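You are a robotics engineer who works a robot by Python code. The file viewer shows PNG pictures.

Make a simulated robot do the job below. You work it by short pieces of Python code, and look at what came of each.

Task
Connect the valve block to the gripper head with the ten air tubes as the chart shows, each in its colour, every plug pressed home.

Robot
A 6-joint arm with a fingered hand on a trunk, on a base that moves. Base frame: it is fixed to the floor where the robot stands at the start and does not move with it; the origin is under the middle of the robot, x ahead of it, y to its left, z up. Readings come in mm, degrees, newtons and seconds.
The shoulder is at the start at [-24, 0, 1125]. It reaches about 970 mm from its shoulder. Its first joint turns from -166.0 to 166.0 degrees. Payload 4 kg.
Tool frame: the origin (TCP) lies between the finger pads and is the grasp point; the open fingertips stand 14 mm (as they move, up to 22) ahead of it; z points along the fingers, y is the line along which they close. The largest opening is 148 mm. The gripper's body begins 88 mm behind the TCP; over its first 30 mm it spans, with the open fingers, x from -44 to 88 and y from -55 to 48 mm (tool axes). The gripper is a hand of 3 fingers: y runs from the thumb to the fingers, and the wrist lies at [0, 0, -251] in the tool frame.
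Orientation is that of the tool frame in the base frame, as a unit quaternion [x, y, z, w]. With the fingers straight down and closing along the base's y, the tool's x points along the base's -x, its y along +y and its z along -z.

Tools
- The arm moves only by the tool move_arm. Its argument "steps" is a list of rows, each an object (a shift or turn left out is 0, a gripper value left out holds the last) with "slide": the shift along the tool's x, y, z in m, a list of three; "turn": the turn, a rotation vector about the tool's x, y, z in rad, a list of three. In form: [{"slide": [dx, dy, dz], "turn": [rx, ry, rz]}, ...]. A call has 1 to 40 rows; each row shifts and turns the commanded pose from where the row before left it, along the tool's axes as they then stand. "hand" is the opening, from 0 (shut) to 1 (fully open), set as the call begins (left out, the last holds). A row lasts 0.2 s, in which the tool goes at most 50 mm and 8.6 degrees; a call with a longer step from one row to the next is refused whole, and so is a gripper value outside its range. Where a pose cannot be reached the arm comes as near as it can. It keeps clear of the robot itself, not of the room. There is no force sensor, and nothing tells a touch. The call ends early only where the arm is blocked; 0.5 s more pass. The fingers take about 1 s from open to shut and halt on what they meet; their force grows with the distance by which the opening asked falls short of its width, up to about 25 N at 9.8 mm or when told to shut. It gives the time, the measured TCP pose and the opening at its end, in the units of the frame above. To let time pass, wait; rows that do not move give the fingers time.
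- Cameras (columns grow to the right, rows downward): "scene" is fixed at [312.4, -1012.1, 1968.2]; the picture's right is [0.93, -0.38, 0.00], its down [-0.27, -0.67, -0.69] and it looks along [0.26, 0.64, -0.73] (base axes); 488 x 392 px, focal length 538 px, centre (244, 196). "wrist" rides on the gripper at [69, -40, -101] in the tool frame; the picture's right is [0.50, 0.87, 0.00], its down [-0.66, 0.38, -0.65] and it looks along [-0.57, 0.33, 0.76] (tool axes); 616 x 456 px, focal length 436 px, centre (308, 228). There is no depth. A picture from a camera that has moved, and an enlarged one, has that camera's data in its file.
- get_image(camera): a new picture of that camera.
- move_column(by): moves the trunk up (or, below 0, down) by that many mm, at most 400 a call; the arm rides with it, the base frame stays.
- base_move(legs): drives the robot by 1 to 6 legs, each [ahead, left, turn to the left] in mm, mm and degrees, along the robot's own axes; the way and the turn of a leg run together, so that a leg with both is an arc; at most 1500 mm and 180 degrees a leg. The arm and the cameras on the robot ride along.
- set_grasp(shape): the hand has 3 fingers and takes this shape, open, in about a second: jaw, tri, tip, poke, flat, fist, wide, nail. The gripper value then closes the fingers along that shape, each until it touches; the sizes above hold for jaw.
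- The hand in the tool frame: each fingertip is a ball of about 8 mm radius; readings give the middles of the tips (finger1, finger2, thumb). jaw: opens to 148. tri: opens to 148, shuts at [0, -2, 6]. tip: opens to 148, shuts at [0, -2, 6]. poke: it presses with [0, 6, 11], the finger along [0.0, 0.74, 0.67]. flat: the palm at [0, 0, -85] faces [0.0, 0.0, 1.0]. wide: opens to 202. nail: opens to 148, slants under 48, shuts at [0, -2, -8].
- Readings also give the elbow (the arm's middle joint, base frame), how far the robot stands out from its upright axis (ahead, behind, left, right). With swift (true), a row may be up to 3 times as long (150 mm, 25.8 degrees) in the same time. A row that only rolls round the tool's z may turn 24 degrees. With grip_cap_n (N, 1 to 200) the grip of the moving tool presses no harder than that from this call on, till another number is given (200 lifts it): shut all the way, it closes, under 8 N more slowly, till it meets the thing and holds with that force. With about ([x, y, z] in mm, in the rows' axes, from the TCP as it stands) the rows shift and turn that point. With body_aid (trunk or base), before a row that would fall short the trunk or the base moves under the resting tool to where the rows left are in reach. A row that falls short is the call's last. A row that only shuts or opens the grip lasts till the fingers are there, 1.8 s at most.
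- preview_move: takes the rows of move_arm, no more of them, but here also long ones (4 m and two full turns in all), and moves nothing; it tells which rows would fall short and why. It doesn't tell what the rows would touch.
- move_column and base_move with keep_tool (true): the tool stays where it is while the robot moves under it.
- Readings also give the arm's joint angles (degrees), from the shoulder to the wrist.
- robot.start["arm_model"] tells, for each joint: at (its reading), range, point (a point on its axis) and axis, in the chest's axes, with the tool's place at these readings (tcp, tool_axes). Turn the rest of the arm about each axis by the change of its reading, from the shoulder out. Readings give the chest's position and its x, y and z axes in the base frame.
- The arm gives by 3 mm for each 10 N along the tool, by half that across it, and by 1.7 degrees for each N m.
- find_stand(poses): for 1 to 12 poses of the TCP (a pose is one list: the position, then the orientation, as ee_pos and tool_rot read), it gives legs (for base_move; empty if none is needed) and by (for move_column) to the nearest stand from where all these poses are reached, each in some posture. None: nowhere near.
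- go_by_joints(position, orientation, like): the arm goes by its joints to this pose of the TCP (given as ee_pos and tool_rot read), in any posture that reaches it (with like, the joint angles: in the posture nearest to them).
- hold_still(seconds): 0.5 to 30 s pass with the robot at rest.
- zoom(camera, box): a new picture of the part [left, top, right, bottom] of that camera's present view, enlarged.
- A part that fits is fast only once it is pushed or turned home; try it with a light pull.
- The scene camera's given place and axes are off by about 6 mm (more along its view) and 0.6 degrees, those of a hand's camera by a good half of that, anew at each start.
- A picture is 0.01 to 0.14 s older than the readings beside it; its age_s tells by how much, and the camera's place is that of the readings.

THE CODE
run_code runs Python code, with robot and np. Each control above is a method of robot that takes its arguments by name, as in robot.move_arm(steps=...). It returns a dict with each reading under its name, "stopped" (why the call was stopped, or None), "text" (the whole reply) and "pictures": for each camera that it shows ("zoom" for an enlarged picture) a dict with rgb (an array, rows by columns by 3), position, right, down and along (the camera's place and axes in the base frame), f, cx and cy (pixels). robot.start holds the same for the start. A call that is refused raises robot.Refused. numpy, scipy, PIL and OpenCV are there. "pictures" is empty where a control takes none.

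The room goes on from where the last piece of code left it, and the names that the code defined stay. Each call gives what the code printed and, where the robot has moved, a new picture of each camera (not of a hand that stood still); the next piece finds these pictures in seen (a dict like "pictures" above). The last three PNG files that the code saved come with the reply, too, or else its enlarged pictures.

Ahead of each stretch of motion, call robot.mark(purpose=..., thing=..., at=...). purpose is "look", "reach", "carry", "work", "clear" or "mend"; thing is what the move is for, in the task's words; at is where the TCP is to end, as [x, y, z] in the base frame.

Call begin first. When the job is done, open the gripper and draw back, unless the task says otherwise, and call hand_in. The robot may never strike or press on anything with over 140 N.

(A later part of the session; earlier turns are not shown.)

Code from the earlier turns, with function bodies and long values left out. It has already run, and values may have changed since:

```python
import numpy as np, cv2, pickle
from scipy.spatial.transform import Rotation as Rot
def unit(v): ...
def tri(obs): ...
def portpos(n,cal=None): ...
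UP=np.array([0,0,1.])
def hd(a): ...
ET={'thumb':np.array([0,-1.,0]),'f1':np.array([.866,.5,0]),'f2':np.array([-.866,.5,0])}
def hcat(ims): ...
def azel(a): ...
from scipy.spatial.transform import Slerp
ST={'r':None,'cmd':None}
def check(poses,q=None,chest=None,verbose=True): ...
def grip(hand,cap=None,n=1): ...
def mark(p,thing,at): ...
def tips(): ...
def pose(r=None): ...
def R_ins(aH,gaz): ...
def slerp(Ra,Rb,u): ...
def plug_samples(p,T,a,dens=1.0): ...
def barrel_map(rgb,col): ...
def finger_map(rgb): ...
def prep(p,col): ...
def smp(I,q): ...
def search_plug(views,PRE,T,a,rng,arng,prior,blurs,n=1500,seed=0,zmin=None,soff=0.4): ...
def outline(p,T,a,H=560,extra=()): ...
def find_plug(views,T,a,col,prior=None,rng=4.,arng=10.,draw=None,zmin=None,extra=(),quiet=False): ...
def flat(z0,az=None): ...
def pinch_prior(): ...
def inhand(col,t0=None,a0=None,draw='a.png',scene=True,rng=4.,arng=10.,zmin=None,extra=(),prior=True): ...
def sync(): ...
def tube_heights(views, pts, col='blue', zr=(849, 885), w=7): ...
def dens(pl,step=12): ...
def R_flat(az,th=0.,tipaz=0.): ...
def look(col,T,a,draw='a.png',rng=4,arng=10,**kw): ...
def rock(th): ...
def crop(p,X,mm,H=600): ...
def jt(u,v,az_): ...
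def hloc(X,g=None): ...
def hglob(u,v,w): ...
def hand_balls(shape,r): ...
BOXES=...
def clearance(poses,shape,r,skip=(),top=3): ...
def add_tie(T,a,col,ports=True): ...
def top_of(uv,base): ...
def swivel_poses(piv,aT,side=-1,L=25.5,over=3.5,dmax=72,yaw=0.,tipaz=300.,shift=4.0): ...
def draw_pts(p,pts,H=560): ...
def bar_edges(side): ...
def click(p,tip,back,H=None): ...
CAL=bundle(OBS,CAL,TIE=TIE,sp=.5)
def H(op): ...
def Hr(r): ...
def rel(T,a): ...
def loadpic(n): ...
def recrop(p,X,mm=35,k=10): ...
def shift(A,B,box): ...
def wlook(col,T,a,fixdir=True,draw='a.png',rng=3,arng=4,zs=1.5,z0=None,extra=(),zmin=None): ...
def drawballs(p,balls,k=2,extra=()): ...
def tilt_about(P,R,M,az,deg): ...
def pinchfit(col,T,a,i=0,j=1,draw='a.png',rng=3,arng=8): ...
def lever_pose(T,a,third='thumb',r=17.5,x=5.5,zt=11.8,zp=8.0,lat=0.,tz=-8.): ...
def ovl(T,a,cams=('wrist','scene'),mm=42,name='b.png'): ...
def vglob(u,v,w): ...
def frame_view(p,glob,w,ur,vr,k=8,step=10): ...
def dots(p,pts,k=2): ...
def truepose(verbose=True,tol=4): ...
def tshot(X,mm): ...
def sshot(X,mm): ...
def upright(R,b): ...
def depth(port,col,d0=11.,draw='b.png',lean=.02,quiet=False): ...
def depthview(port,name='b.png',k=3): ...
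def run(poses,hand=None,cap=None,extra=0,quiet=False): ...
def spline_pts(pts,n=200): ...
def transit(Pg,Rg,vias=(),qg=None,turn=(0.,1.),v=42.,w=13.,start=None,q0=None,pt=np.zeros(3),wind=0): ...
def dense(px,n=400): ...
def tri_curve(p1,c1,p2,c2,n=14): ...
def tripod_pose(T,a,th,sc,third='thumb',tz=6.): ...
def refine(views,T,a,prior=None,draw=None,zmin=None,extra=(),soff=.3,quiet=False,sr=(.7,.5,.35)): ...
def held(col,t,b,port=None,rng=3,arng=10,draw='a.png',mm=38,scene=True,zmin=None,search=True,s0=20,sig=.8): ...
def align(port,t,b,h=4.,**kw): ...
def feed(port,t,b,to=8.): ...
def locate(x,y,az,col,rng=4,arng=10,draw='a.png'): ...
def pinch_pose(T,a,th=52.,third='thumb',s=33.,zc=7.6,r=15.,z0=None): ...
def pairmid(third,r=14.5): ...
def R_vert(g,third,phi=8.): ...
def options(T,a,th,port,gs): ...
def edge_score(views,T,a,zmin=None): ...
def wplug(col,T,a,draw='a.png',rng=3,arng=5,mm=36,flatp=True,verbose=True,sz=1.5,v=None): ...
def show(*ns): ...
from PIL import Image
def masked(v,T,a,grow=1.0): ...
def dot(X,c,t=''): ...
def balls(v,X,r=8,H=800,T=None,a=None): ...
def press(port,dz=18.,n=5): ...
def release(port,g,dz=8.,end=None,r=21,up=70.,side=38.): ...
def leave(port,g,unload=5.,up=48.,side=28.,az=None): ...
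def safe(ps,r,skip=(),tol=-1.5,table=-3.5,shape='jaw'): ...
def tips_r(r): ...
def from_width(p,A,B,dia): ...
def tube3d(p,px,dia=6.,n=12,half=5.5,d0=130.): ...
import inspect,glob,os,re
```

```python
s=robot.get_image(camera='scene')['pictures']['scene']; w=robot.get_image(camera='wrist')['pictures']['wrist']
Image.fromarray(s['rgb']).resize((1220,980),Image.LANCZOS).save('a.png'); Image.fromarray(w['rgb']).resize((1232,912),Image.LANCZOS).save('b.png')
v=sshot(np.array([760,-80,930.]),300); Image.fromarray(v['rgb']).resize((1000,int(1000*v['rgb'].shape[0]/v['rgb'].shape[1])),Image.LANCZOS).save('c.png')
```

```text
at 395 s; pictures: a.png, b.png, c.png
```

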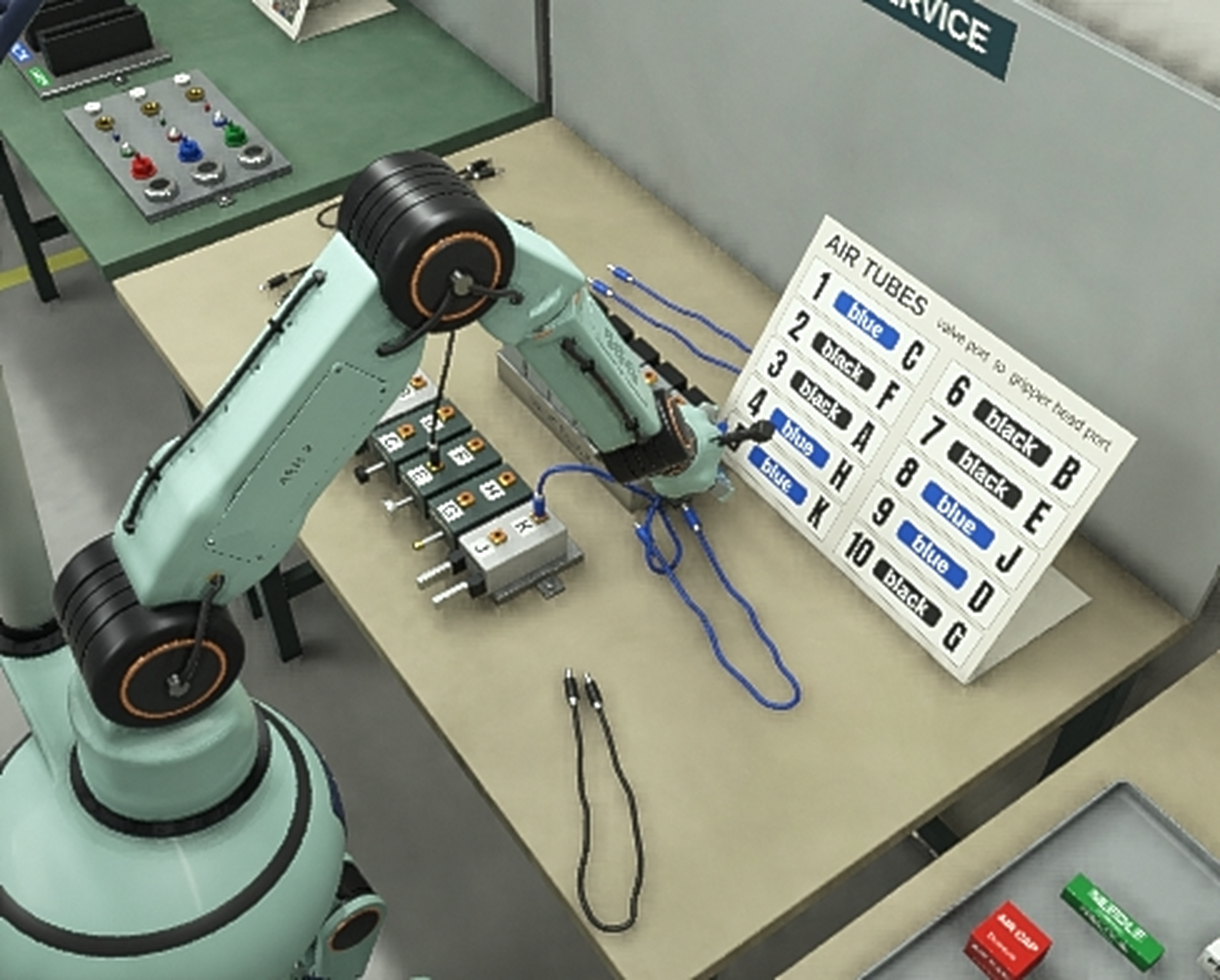

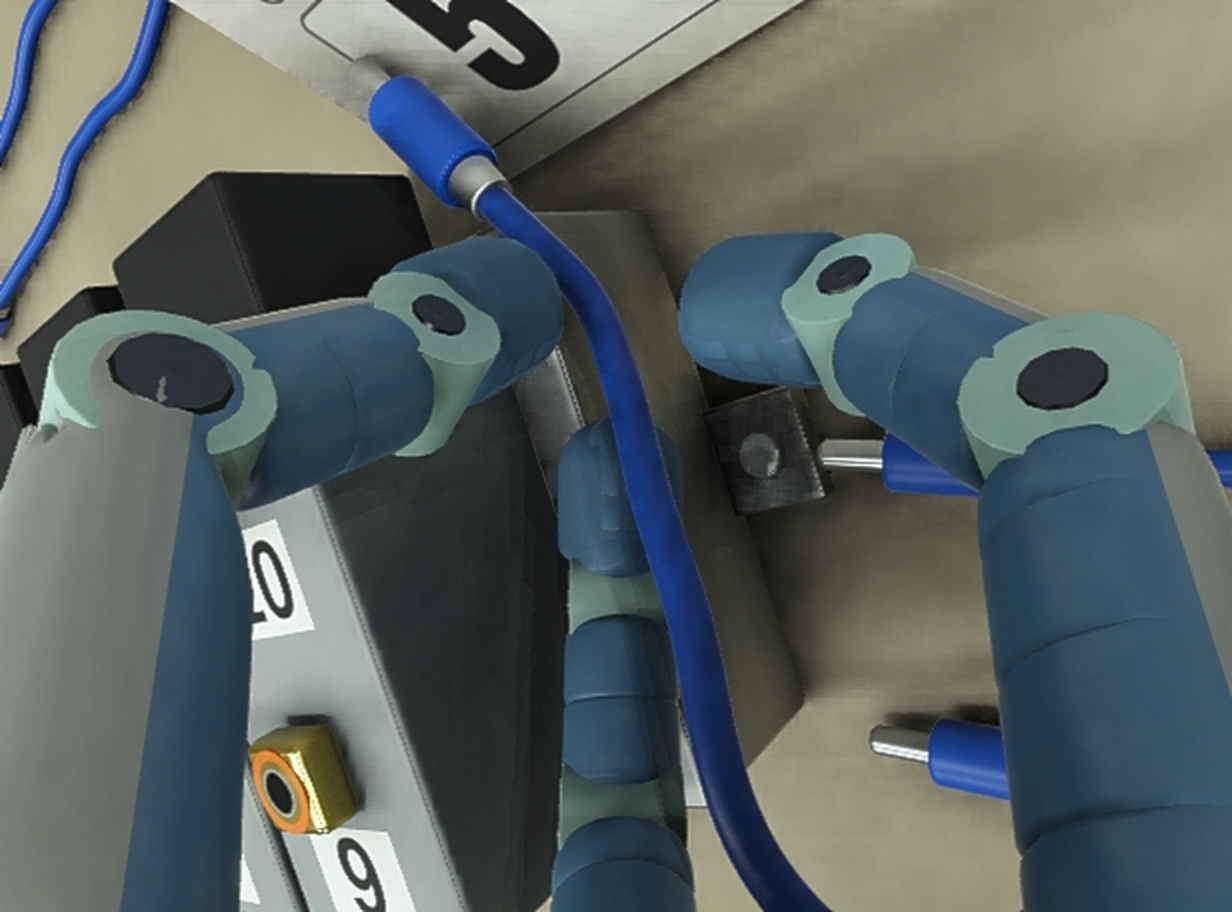

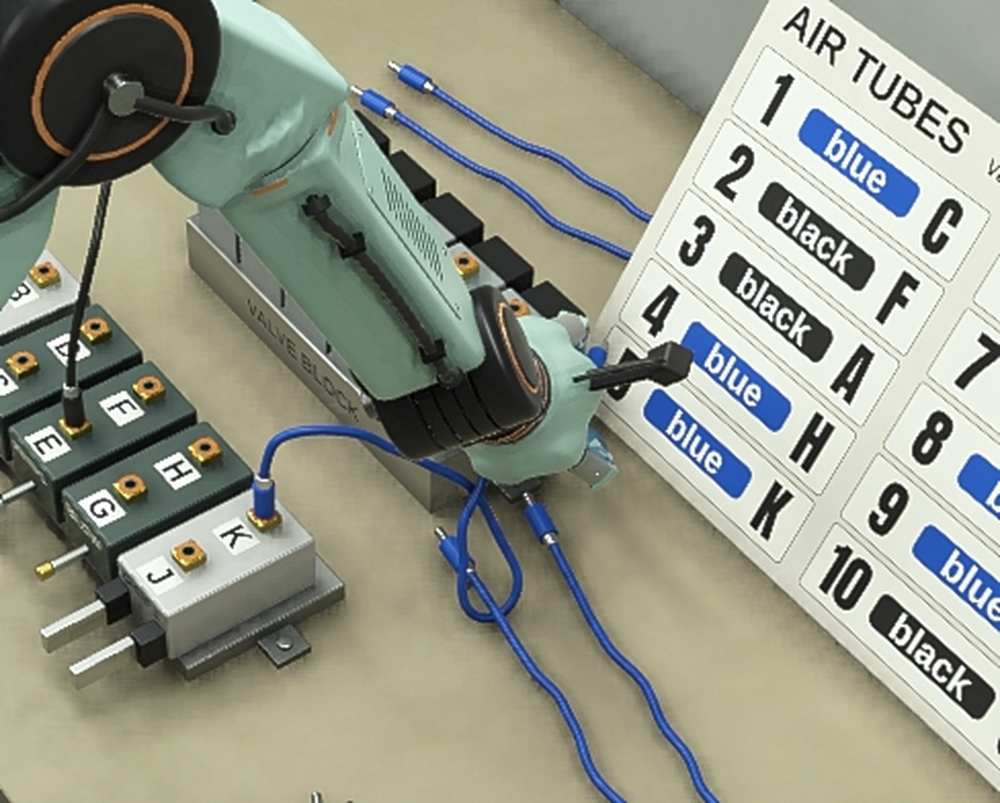

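```python
mark('reach','blue tube 5-K',pose()[0])
grip(0,cap=14,n=3)
truepose()
print(tips())
```

```text
t 396.2 P [795.92 -89.15 911.46] dP [ 0.02  0.41 -1.69] dR [ 0.12 -0.22  0.16] w 0.2 tips [[8.5, 4.3, 7.1], [-8.2, 6.0, 7.4], [0.9, -6.5, 8.1]] q [  3.  33.   0. 113. 115.  24.  38.]
ports ['8'] shift [0.15 0.42 1.01] rot [ 0.04  0.   -0.01] res 0.02
[[803.04 -93.85 904.34]
 [790.85 -82.39 902.96]
 [804.17 -82.38 910.86]]
at 396 s; pictures: scene, wrist
```

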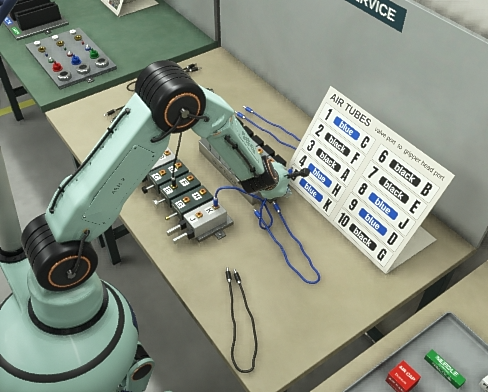

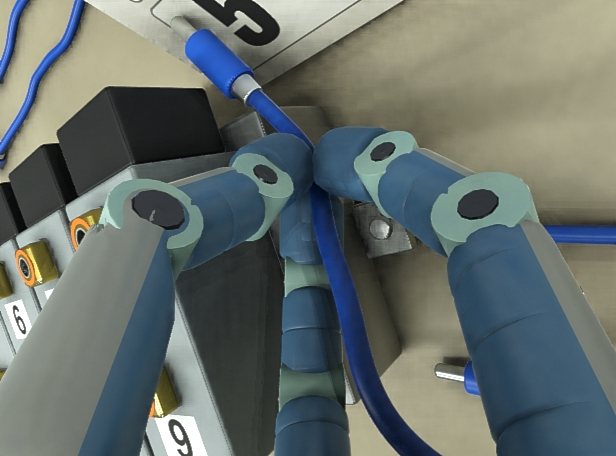

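```python
import inspect
ST['cmd']=pose(); P0,R0=pose()
for g in (270,284,300,320):
    Rg,b=R_vert(g,'thumb',18); t=np.array([0,0,7.])+b*86
    Pg=portpos('5')+UP*22-Rg@t
    try:
        ps=transit(Pg,Rg,[vglob(8,-178,85),vglob(15,-172,150),vglob(42,-115,205),vglob(40,-45,215)],turn=(.12,.8),v=32,w=10)
        print(g,Pg,hloc(Pg,CAL['V']),clearance(ps,'jaw',10,top=4))
    except Exception as e: print(g,e)
```

```text
transit rows 16 roll -52.0 end [-28.  42.   0.  55. -17.  89. 134.] min [-28.  23.   0.  43. -17.  18.  38.] max [  5.  48.   0. 114. 115.  92. 138.] step 40.0
270 [ 716.17   63.   1065.09] [-25.49   2.1  215.89] [('vbase', (10.7, 'f20', 0)), ('valve', (16.9, 'f22', 0)), ('fit9', (33.0, 'f22', 0)), ('fit10', (39.1, 'th0', 0))]
transit rows 17 roll -67.0 end [-29.  39.   0.  61. -20.  83. 123.] min [-29.  22.   0.  52. -20.  17.  38.] max [  5.  43.   0. 114. 115.  85. 132.] step 36.0
284 [ 715.64   62.93 1065.09] [-26.01   2.16 215.89] [('vbase', (10.3, 'f20', 0)), ('valve', (16.7, 'f22', 0)), ('fit9', (32.9, 'f22', 0)), ('fit10', (38.9, 'th0', 0))]
transit rows 19 roll -84.0 end [-30.  35.   0.  68. -22.  76. 110.] min [-30.  22.   0.  60. -22.  16.  38.] max [  5.  39.   0. 115. 115.  77. 124.] step 34.0
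300 [ 715.08   62.71 1065.09] [-26.61   2.08 215.89] [('vbase', (9.7, 'f20', 0)), ('valve', (16.4, 'f22', 0)), ('fit9', (32.6, 'f22', 0)), ('fit10', (38.7, 'th1', 0))]
transit rows 22 roll -104.0 end [-30.  30.   0.  77. -24.  66.  93.] min [-30.  21.   0.  70. -24.  15.  38.] max [  5.  34.   0. 114. 115.  67. 113.] step 27.0
320 [ 714.51   62.23 1065.09] [-27.28   1.74 215.89] [('vbase', (9.1, 'f20', 0)), ('valve', (16.0, 'f22', 0)), ('fit9', (32.4, 'f22', 0)), ('fit10', (38.3, 'th1', 0))]
at 396 s; pictures: none, as the robot has not moved
```

```python
g=290; Rg,b=R_vert(g,'thumb',18); t=np.array([0,0,7.])+b*86
Pg=portpos('5')+UP*22-Rg@t
ps=safe(transit(Pg,Rg,[vglob(8,-178,85),vglob(15,-172,150),vglob(42,-115,205),vglob(40,-45,215)],turn=(.12,.85),v=26,w=8),10)
mark('carry','blue tube 5-K',Pg)
run(ps,extra=1)
truepose()
v=sshot(np.array([700,-50,980.]),260); Image.fromarray(v['rgb']).resize((1000,int(1000*v['rgb'].shape[0]/v['rgb'].shape[1])),Image.LANCZOS).save('c.png')
Image.fromarray(ST['w']['rgb']).resize((1232,912),Image.LANCZOS).save('b.png')
```

```text
transit rows 21 roll -73.0 end [-30.  37.   0.  64. -21.  80. 118.] min [-30.  22.   0.  58. -21.  16.  38.] max [  5.  40.   0. 114. 115.  81. 130.] step 29.0
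[('vbase', (9.2, 'f20', 0)), ('valve', (16.1, 'f22', 0)), ('fit9', (32.5, 'f22', 0)), ('fit10', (38.4, 'th1', 0))]
t 400.7 P [ 715.6    63.37 1063.8 ] dP [ 0.17  0.51 -1.29] dR [-0.14 -0.16 -0.2 ] w 0.2 tips [[7.4, 4.5, 7.0], [-9.3, 5.4, 7.9], [0.9, -6.5, 8.1]] q [-30.  38.   0.  63. -21.  81. 118.]
ports ['10', '9', 'D'] shift [-0.32 -0.24 -0.16] rot [-0.03 -0.03 -0.04] res 0.12
at 401 s; pictures: scene, wrist, c.png, b.png
```

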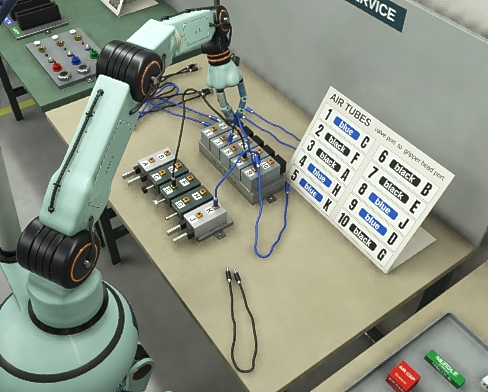

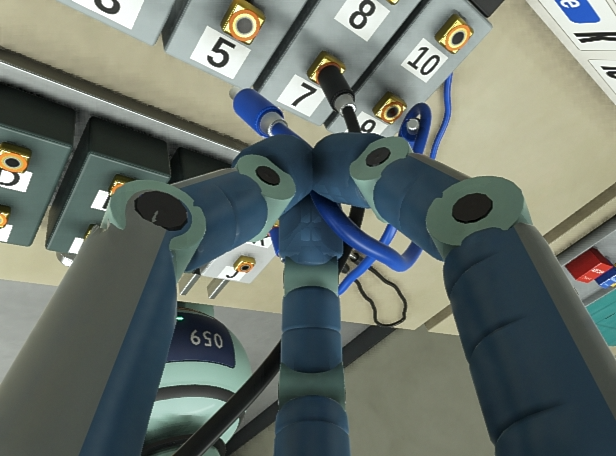

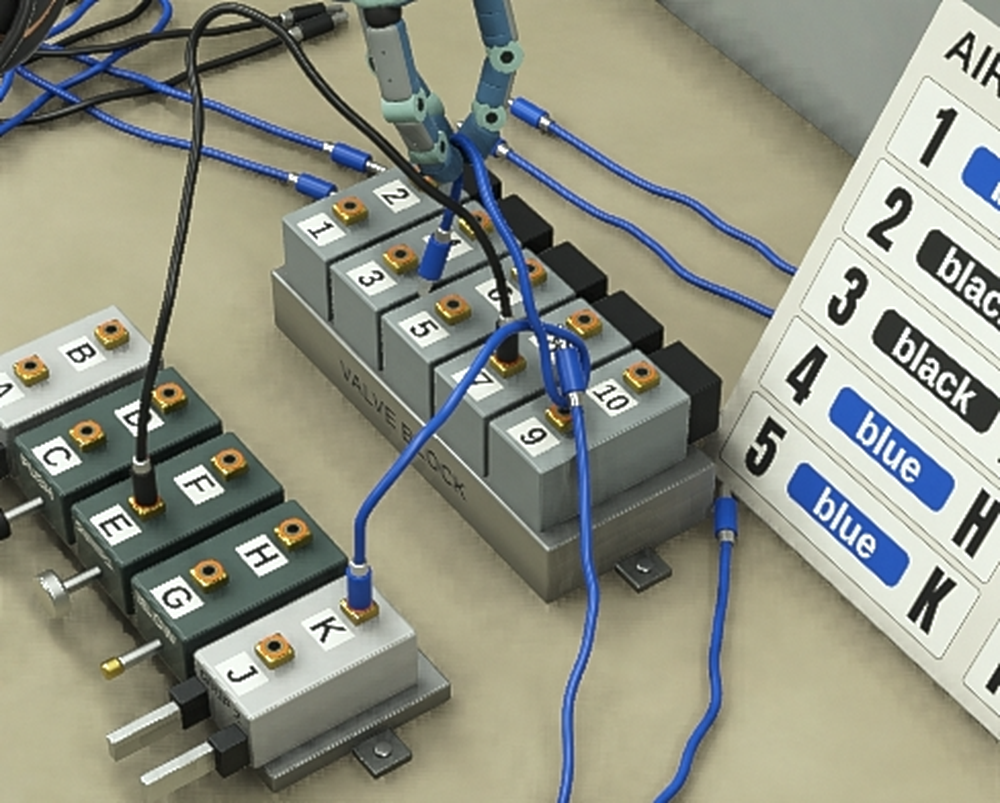

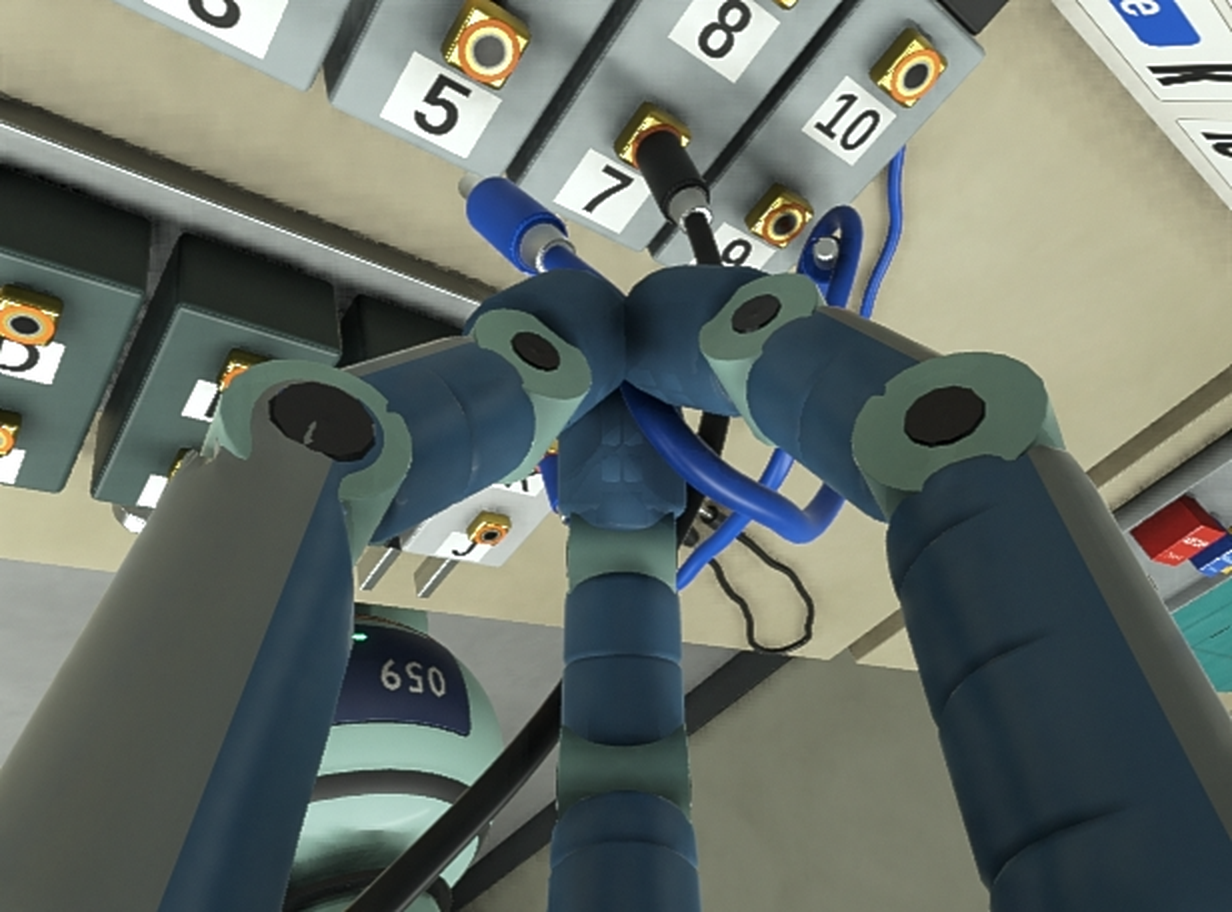

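```python
k=v['rgb'].shape[1]/1000
w=ST['cam']
A,ea=tri([(w,490/2,203/2),(v,430*k,277*k)])[:2]
B,eb=tri([(w,555/2,258/2),(v,445*k,228*k)])[:2]
print(A,ea,B,eb,np.linalg.norm(A-B))
a=unit(A-B); T=B+a*45
P,R=pose(); t=R.T@(T-P); b=R.T@a; print(t,b)
X=T-a*20; vs=[tshot(X,45),sshot(X,50)]
T,a=find_plug(vs,T,a,'blue',rng=4,arng=12,draw='a.png')
T,a=refine(vs,T,a,draw='a.png',extra=[portpos('5')])
t=R.T@(T-P); b=R.T@a; print('t',t,'b',b,np.degrees(np.arccos(b[2])),'tip-port',T-portpos('5'),'lean',np.degrees(a[:2]))
```

```text
[699.46  52.22 982.95] [np.float64(0.44336820448584957), np.float64(0.4433682044858652)] [ 709.14   52.7  1014.01] [np.float64(0.12168094732636862), np.float64(0.12168094732657461)] 32.536894863845774
[-22.31 -25.27  89.11] [-0.29 -0.38  0.88]
plug [695.2   52.31 970.93] (177.5, -72.0) scores [51.41 51.33 51.27] spread [0.23 0.06] off [ 0.36 -0.46]
refined [695.27  52.77 971.02] (175.4, -72.2) n 289 inl 187 med 0.093 off [ 0.02 -0.19] sd [0.08 0.13 0.22]
t [-22.52 -26.1   88.86] b [-0.28 -0.42  0.86] 30.19651051972555 tip-port [-20.9   -8.07  20.59] lean [-17.49   1.4 ]
at 401 s; pictures: a.png
```

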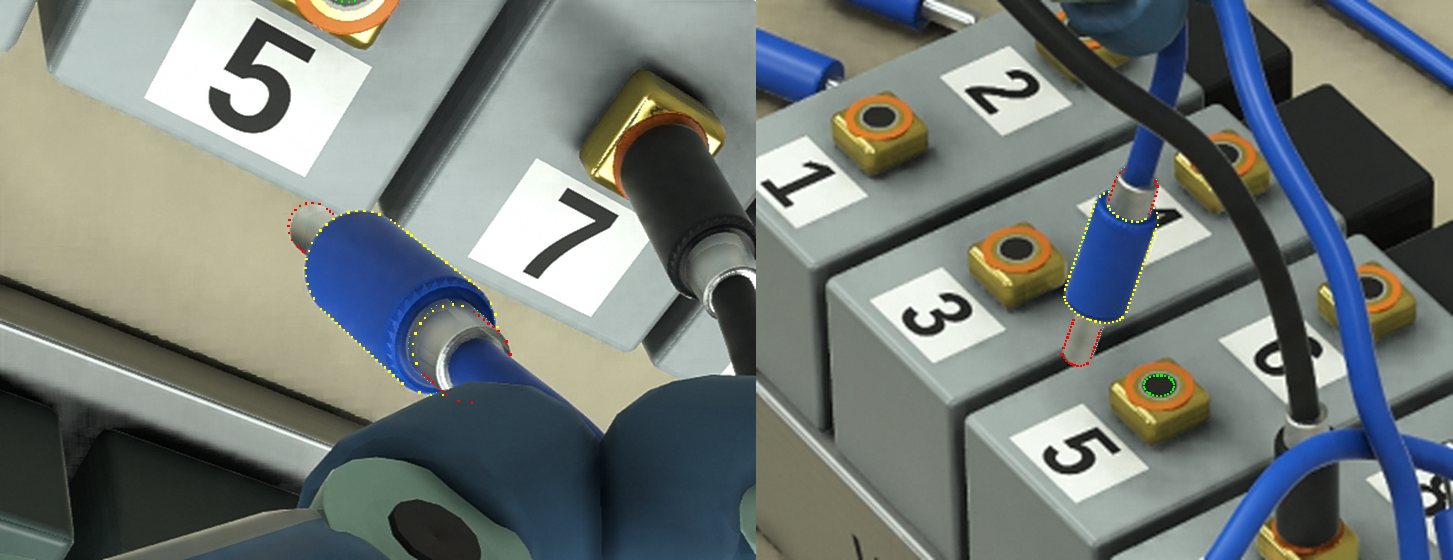

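```python
P,R=pose(); ST['cmd']=(P,R)
# allow for the stub springing a little further once gravity no longer pulls it
b2=unit(b+0.07*unit(b-R.T@(-UP))); t2=t+(b2-b)*62
R2=upright(R,b2); goal=portpos('5')+UP*9
ps=safe(transit(goal-R2@t2,R2,pt=t2,w=6,v=8),10)
mark('carry','blue tube 5-K',ps[-1][0]); run(ps,extra=1)
t,b=t2,b2
def hang(col,t,b,port,rng=4,arng=10,zmin=None,scene=True,draw='a.png'):
    P,R=truepose(verbose=False); T,a=P+R@t,R@b; X=T-a*18; vs=[tshot(X,40)]+([sshot(X,45)] if scene else []); ST['vs']=vs
    T,a=find_plug(vs,T,a,col,rng=rng,arng=arng,quiet=True,zmin=zmin)
    T,a=refine(vs,T,a,draw=draw,extra=[portpos(port)],zmin=zmin)
    t=R.T@(T-P); b=R.T@a; print('t',t,'b',b,'phi',np.degrees(np.arccos(b[2])).round(1),'tip-port',T-portpos(port),'lean',np.degrees(a[:2])); return t,b
t,b=hang('blue',t,b,'5')
```

```text
transit rows 6 roll 6.0 end [-38.  31.   0.  84. -43.  64. 145.] min [-38.  31.   0.  63. -43.  64. 118.] max [-30.  38.   0.  84. -21.  81. 145.] step 6.0
[('plug7', (72.6, 'f20', 5)), ('fit5', (83.6, 'th0', 5)), ('fit3', (84.3, 'th0', 5)), ('valve', (90.2, 'th0', 5))]
t 402.5 P [ 705.5    73.17 1053.62] dP [ 0.67 -0.53  0.93] dR [0.11 0.31 0.14] w 0.2 tips [[7.4, 4.5, 7.0], [-9.3, 5.4, 7.9], [0.9, -6.5, 8.1]] q [-38.  31.   0.  82. -42.  65. 144.]
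refined [716.94  61.72 960.48] (41.9, -88.4) n 261 inl 179 med 0.084 off [ 0.11 -0.1 ] sd [0.03 0.14 0.24]
t [-25.33 -28.2   87.28] b [-0.31 -0.45  0.84] phi 32.9 tip-port [ 0.78  0.88 10.04] lean [1.19 1.07]
at 403 s; pictures: scene, wrist, a.png
```

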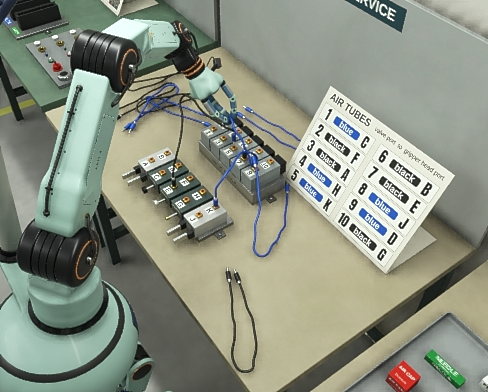

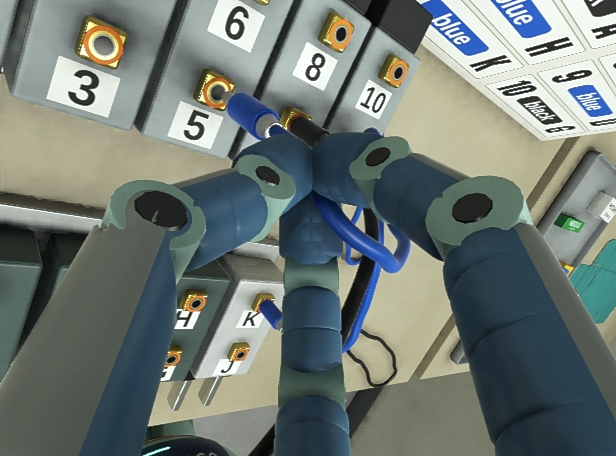

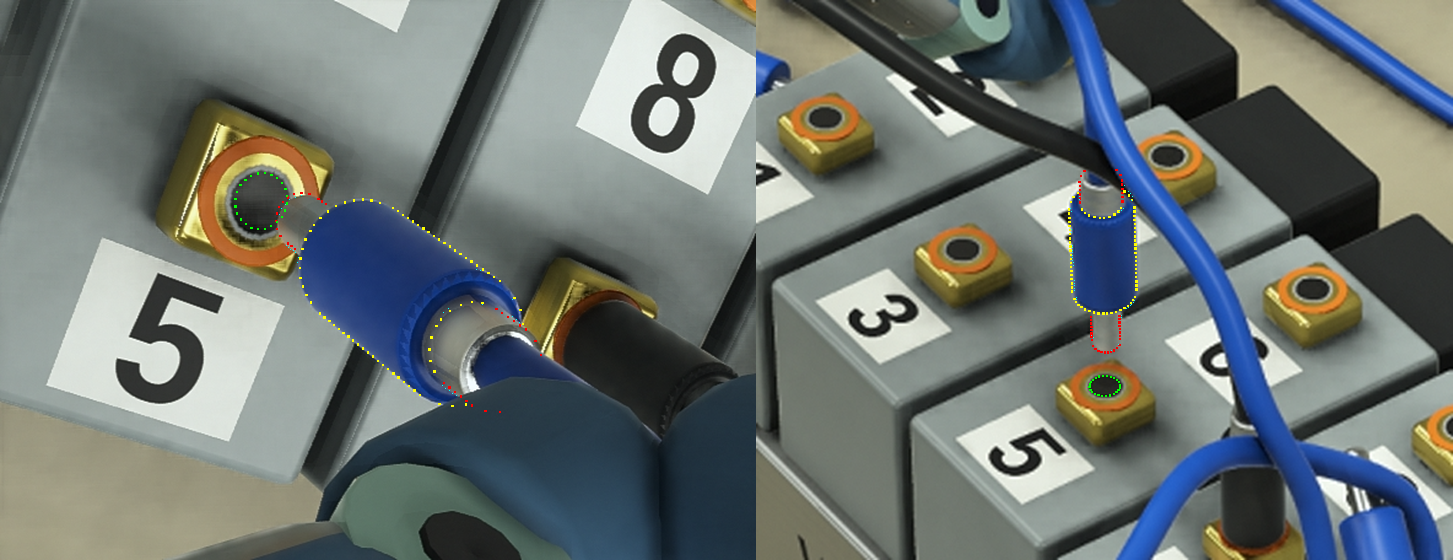

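```python
mark('carry','blue tube 5-K',pose()[0]-UP*19)
feed('5',t,b,to=9.)
truepose(); im1=depthview('5',name=None); v=tshot(portpos('5')+UP*15,45)
hcat([im1,Image.fromarray(v['rgb']).resize((520,520))]).save('a.png')
```

```text
t 405.0 P [ 706.79   74.74 1035.57] dP [0.23 0.53 0.42] dR [-0.23 -0.28  0.01] w 0.2 tips [[7.4, 4.5, 7.0], [-9.1, 5.4, 7.5], [0.6, -5.4, 7.7]] q [-38.  34.   0.  82. -42.  65. 144.]
ports ['8', '10', 'H', 'J', 'G'] shift [-1.09 -0.14  0.96] rot [-0.02  0.03 -0.12] res 0.11
at 405 s; pictures: scene, wrist, a.png
```

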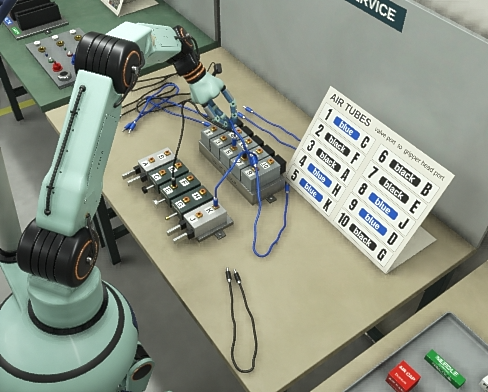

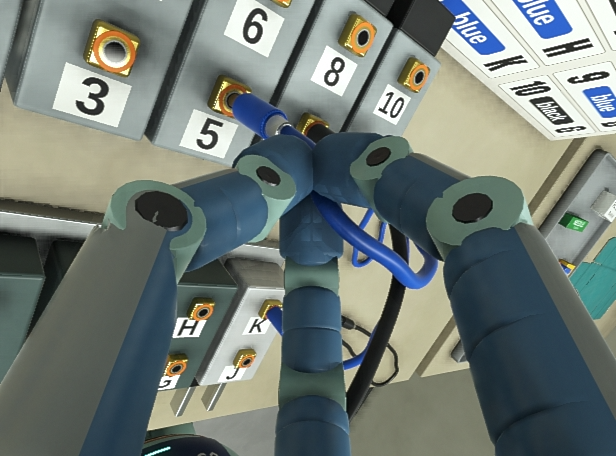

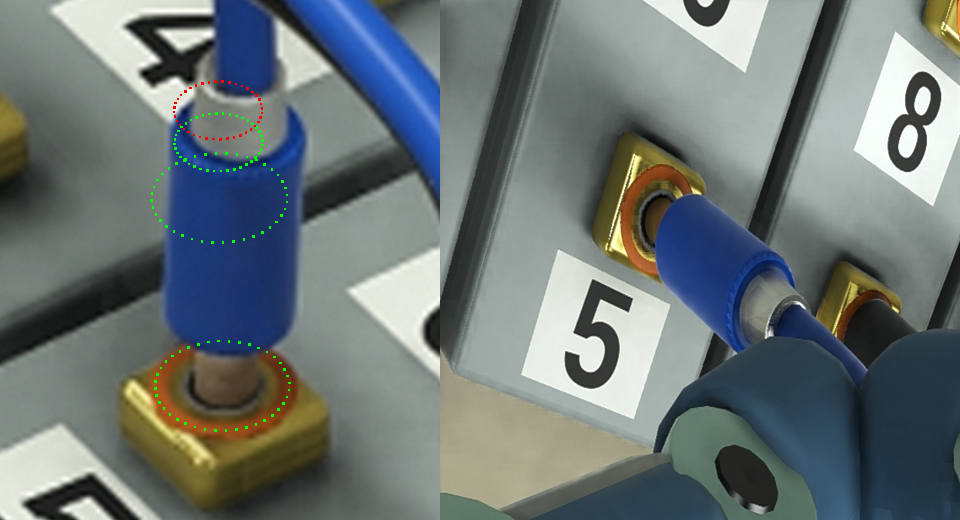

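```python
q=portpos('5'); P,R=pose(); T=q-UP*4; a=-UP
vs=[tshot(q+UP*18,40),sshot(q+UP*18,45)]
T,a=find_plug(vs,T,a,'blue',rng=2,arng=6,quiet=True,zmin=q[2]+1)
T,a=refine(vs,T,a,draw='a.png',zmin=q[2]+1)
print(T-q,np.degrees(a[:2]),'t',R.T@(T-P),R.T@a); print(tips()-q, tips().mean(0)-q)
v=sshot(q+UP*50,90); Image.fromarray(v['rgb']).resize((900,900),Image.LANCZOS).save('c.png')
```

```text
refined [716.04  61.41 945.58] (123.0, -85.8) n 233 inl 155 med 0.09 off [ 0.21 -0.12] sd [0.03 0.15 0.24]
[-0.12  0.58 -4.86] [-2.27  3.49] t [-23.97 -27.48  84.99] [-0.33 -0.51  0.8 ]
[[ -0.08  10.04  84.58]
 [-14.27   3.33  79.4 ]
 [ -7.62  16.08  77.41]] [-7.32  9.82 80.46]
at 405 s; pictures: a.png, c.png
```

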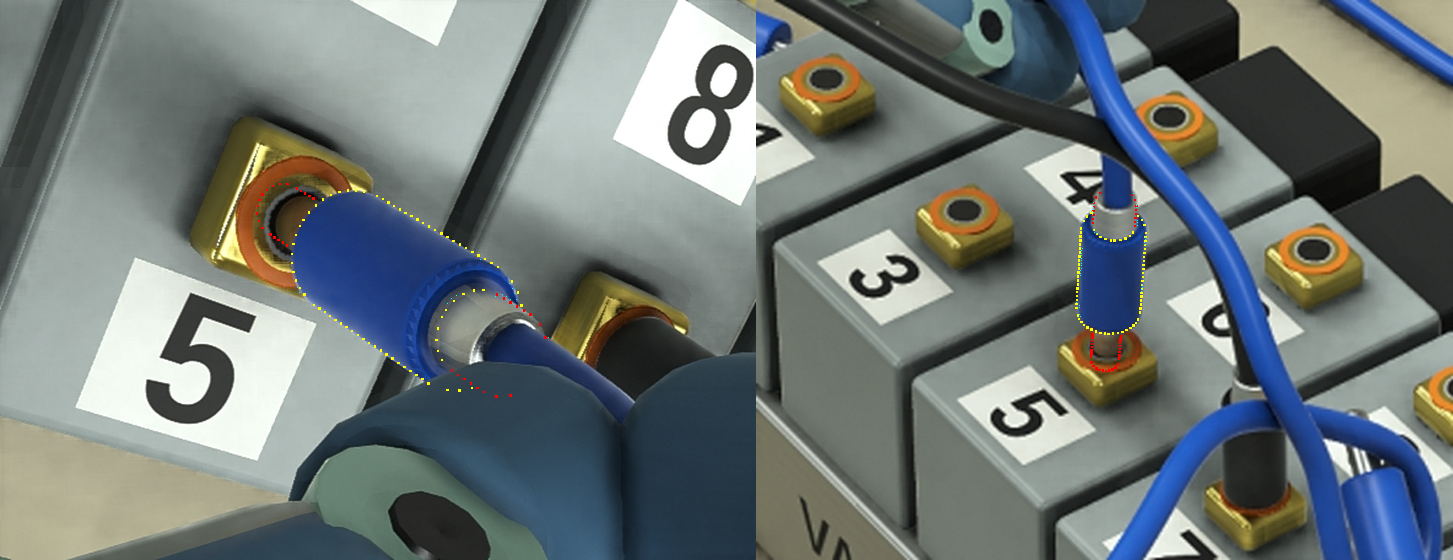

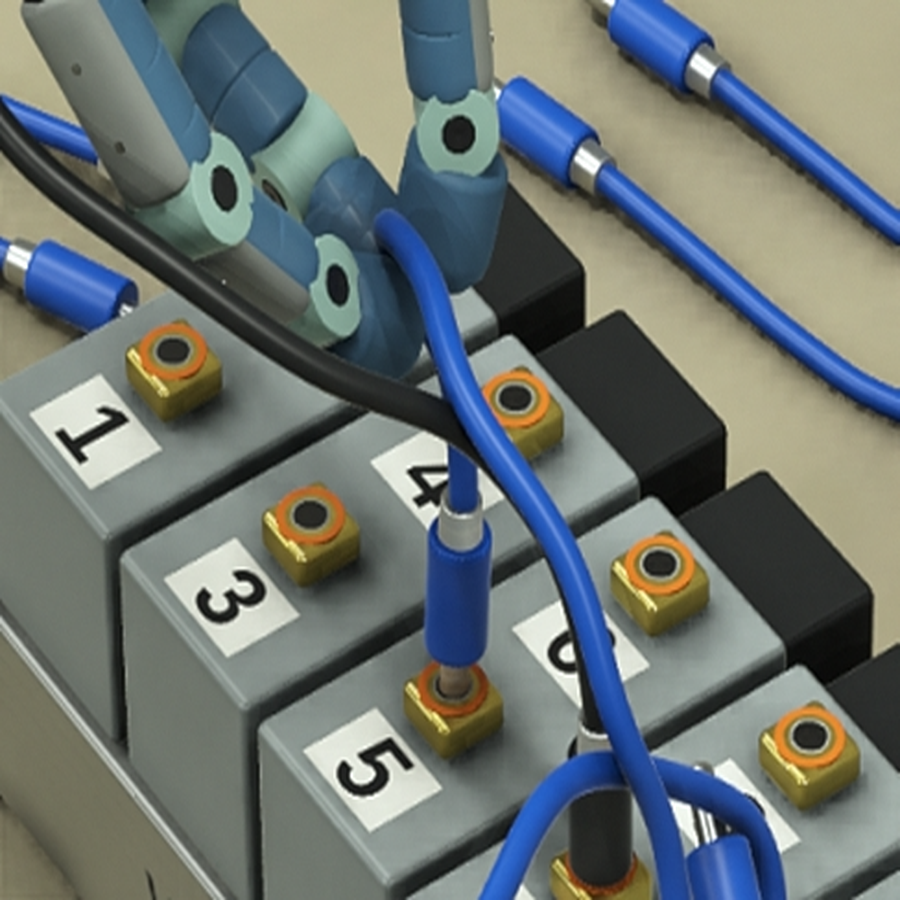

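```python
P,R=pose(); ST['cmd']=(P,R); C0=tips().mean(0); c_t=np.array([0,0,6.])
bf=unit(np.array([0,-np.tan(np.radians(5)),1.])); Rf=upright(R,bf); rv=Rot.from_matrix(R@Rf.T).as_rotvec()
off=(P+R@c_t-q); print(off,np.degrees(rv))
def sl(s):  # s=1 start, 0 at the ferrule
    Rr=Rot.from_rotvec(rv*s).as_matrix()@Rf; X=q+np.r_[off[:2]*s**1.6,36.3+(off[2]-36.3)*s]
    return X-Rr@c_t,Rr
ps=safe([sl(s) for s in (.96,.87,.75,.63,.5)],13)
mark('work','blue plug in port 5',ps[-1][0]); run(ps,hand=H(9),cap=3,extra=1)
truepose(); im1=depthview('5',name=None); v=tshot(q+UP*25,50); v2=sshot(q+UP*40,70)
hcat([im1,Image.fromarray(v['rgb']).resize((520,520)),Image.fromarray(v2['rgb']).resize((520,520))]).save('a.png')
```

```text
[-7.88 11.73 81.07] [-15.66 -24.73  -0.  ]
[('plug7', (40.9, 'f20', 4)), ('fit5', (46.0, 'th0', 4)), ('fit3', (50.1, 'th0', 4)), ('valve', (52.8, 'th0', 4))]
t 406.7 P [ 710.7    66.99 1017.31] dP [-1.44  0.98  2.5 ] dR [ 0.03 -0.55  0.05] w 10.1 tips [[7.6, 6.8, 4.5], [-13.3, 5.6, 6.5], [-1.1, -12.6, 5.8]] q [-31.  34.   0.  79. -26.  62. 129.]
ports ['3', '8', '10', 'H', 'G', 'J'] shift [ 0.71 -0.8   0.17] rot [-0.01 -0.03 -0.13] res 0.08
at 408 s; pictures: scene, wrist, a.png
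```

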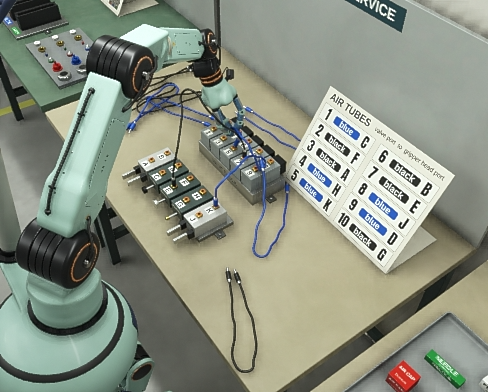

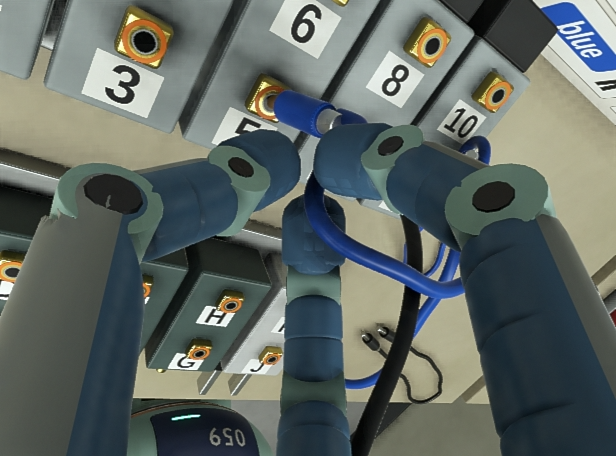

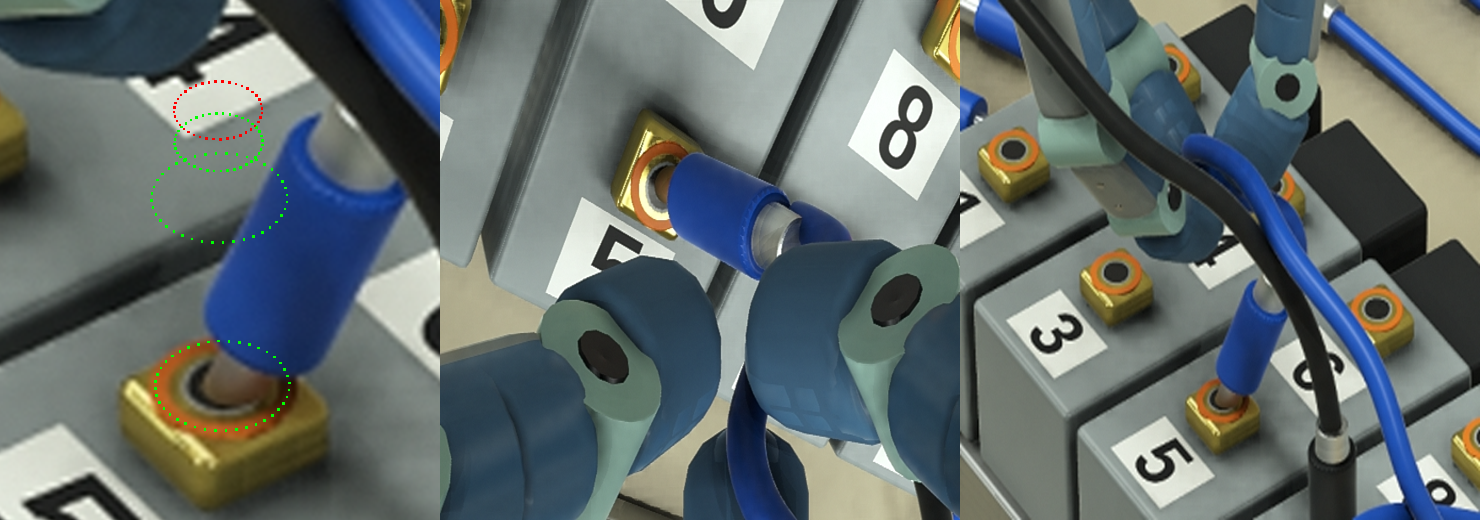

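```python
truepose(); P,R=pose(); vs=[tshot(q+UP*35,55),sshot(q+UP*35,55)]
a=unit(np.array([-.33,.05,-1])); T=q+a*6
T,a=find_plug(vs,T,a,'blue',rng=3,arng=12,quiet=True,zmin=q[2]+1)
T,a=refine(vs,T,a,zmin=q[2]+1)
print(T-q,azel(a),'t',R.T@(T-P),R.T@a,'ferrule end',T-a*45-q,'tool',R.T@(T-a*45-P)); print(tips()-q, tips().mean(0)-q); print(R)
hcat([balls(v_,tips(),T=T,a=a,H=760) for v_ in vs]).save('a.png')
v=sshot(np.array([700,-30,960.]),150); Image.fromarray(v['rgb']).resize((1000,1000),Image.LANCZOS).save('c.png')
```

```text
ports ['3', '8', '10', 'H', 'G', 'J'] shift [ 0.67 -0.65  0.08] rot [-0.01 -0.03 -0.12] res 0.11
refined [715.16  61.01 944.07] (157.0, -69.3) n 255 inl 183 med 0.071 off [ 0.08 -0.26] sd [0.03 0.12 0.22]
[-1.01  0.17 -6.37] (157.0, -69.3) t [-10.38 -14.33  71.56] [-0.42 -0.47  0.77] ferrule end [13.65 -6.06 35.72] tool [ 8.56  7.01 36.76]
[[  4.74   0.8   65.97]
 [-14.59  -5.11  60.16]
 [ -8.11  15.71  57.83]] [-5.98  3.8  61.32]
[[ 0.93  0.26  0.25]
 [ 0.31 -0.92 -0.22]
 [ 0.17  0.28 -0.94]]
at 408 s; pictures: a.png, c.png
```

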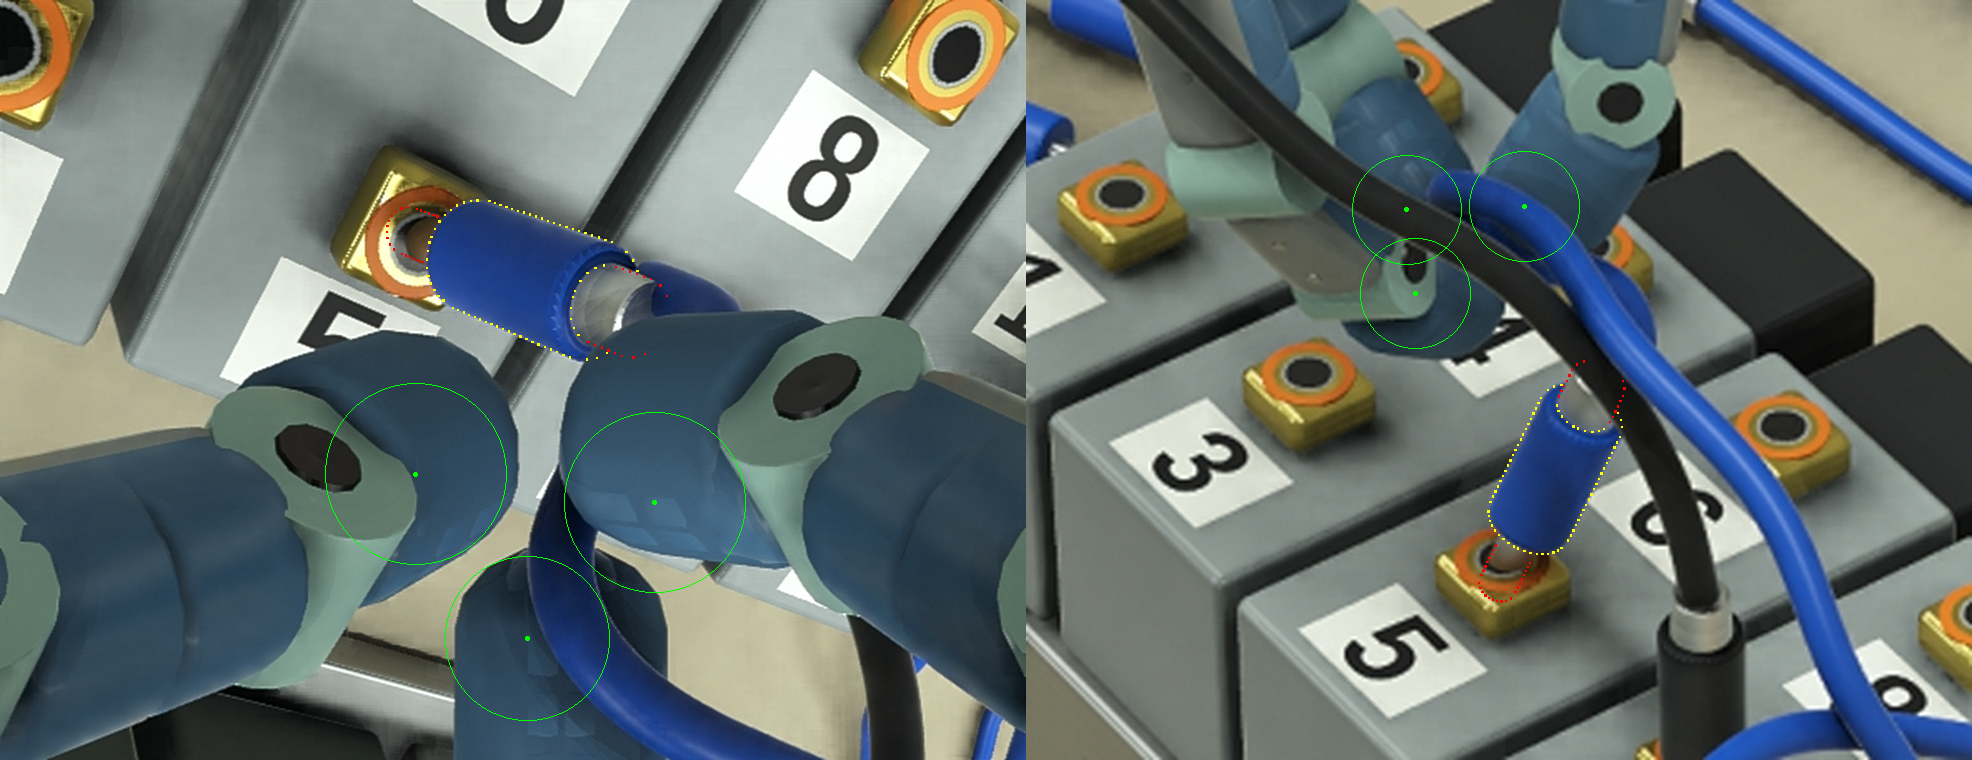

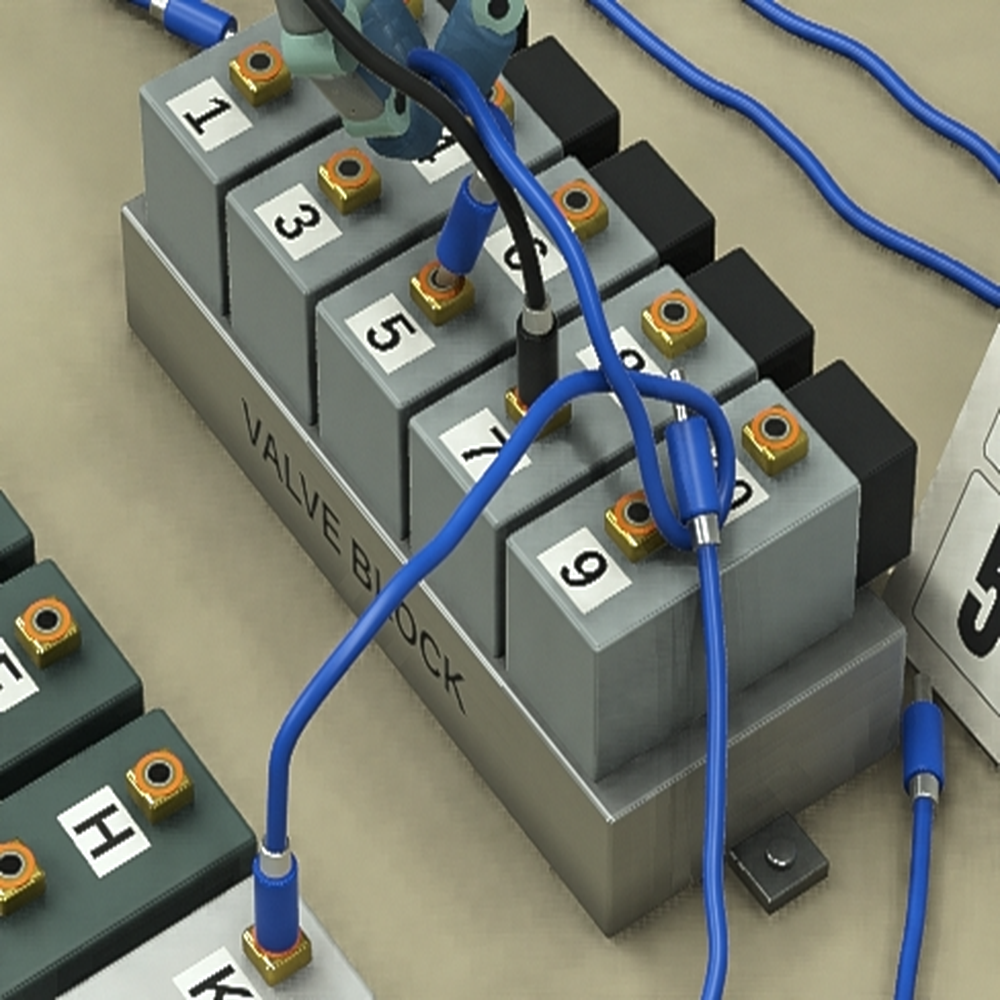

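```python
P,R=pose(); ST['cmd']=(P,R); c_t=R.T@(tips().mean(0)-P); print(c_t)
def Rlean(g,lean,az=None):
    R_,_=R_vert(g,'thumb',1e-3); return Rot.from_rotvec(hd((g if az is None else az)+90)*np.radians(lean)).as_matrix()@R_
Rend=Rlean(315,12); print(Rend[:,2],Rend[:,1])
sl_=Slerp([0,1],Rot.from_matrix([R,Rend]))
Cs=[(-3,2,67),(3,-1.5,73.5),(14,-8,77.5),(27,-17,73.5),(34,-22,68),(37,-24,64)]; us=[.06,.2,.45,.72,.9,1]
ps=[]
for C,u in zip(Cs,us):
    Rr=sl_(u).as_matrix(); ps.append((q+np.array(C)-Rr@c_t,Rr))
check(ps); safe(ps,13)
mark('work','blue plug in port 5',ps[-1][0]); run(ps,extra=1)
def look2(X,mm=55,H_=760,T=None,a=None,name='a.png'):
    truepose(verbose=False); vs=[tshot(X,mm),sshot(X,mm)]; ST['vs']=vs
    hcat([balls(v_,[],T=T,a=a,H=H_) for v_ in vs]).save(name); return vs
vs=look2(q+UP*35+hd(325)*15)
```

```text
[-2.27 -0.07  5.6 ]
[-0.15  0.15 -0.98] [ 0.69 -0.69 -0.21]
rows 6 ik err 0.02 end [-14.  41.   0.  63.  10.  73.  68.] min [-31.  32.   0.  63. -26.  61.  68.] max [-14.  41.   0.  79.  10.  73. 129.] step 17.0
[('plug7', (24.3, 'f20', 5)), ('fit8', (53.9, 'f10', 5)), ('fit5', (54.3, 'th0', 0)), ('fit7', (54.7, 'f20', 5))]
t 409.9 P [ 758.     35.47 1016.77] dP [ 2.36 -2.1  -3.13] dR [-0.16  0.63  0.03] w 8.4 tips [[11.3, 6.6, 6.0], [-10.8, 5.9, 5.9], [-1.1, -12.6, 5.8]] q [-13.  42.   0.  62.  10.  74.  68.]
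at 410 s; pictures: scene, wrist, a.png
```

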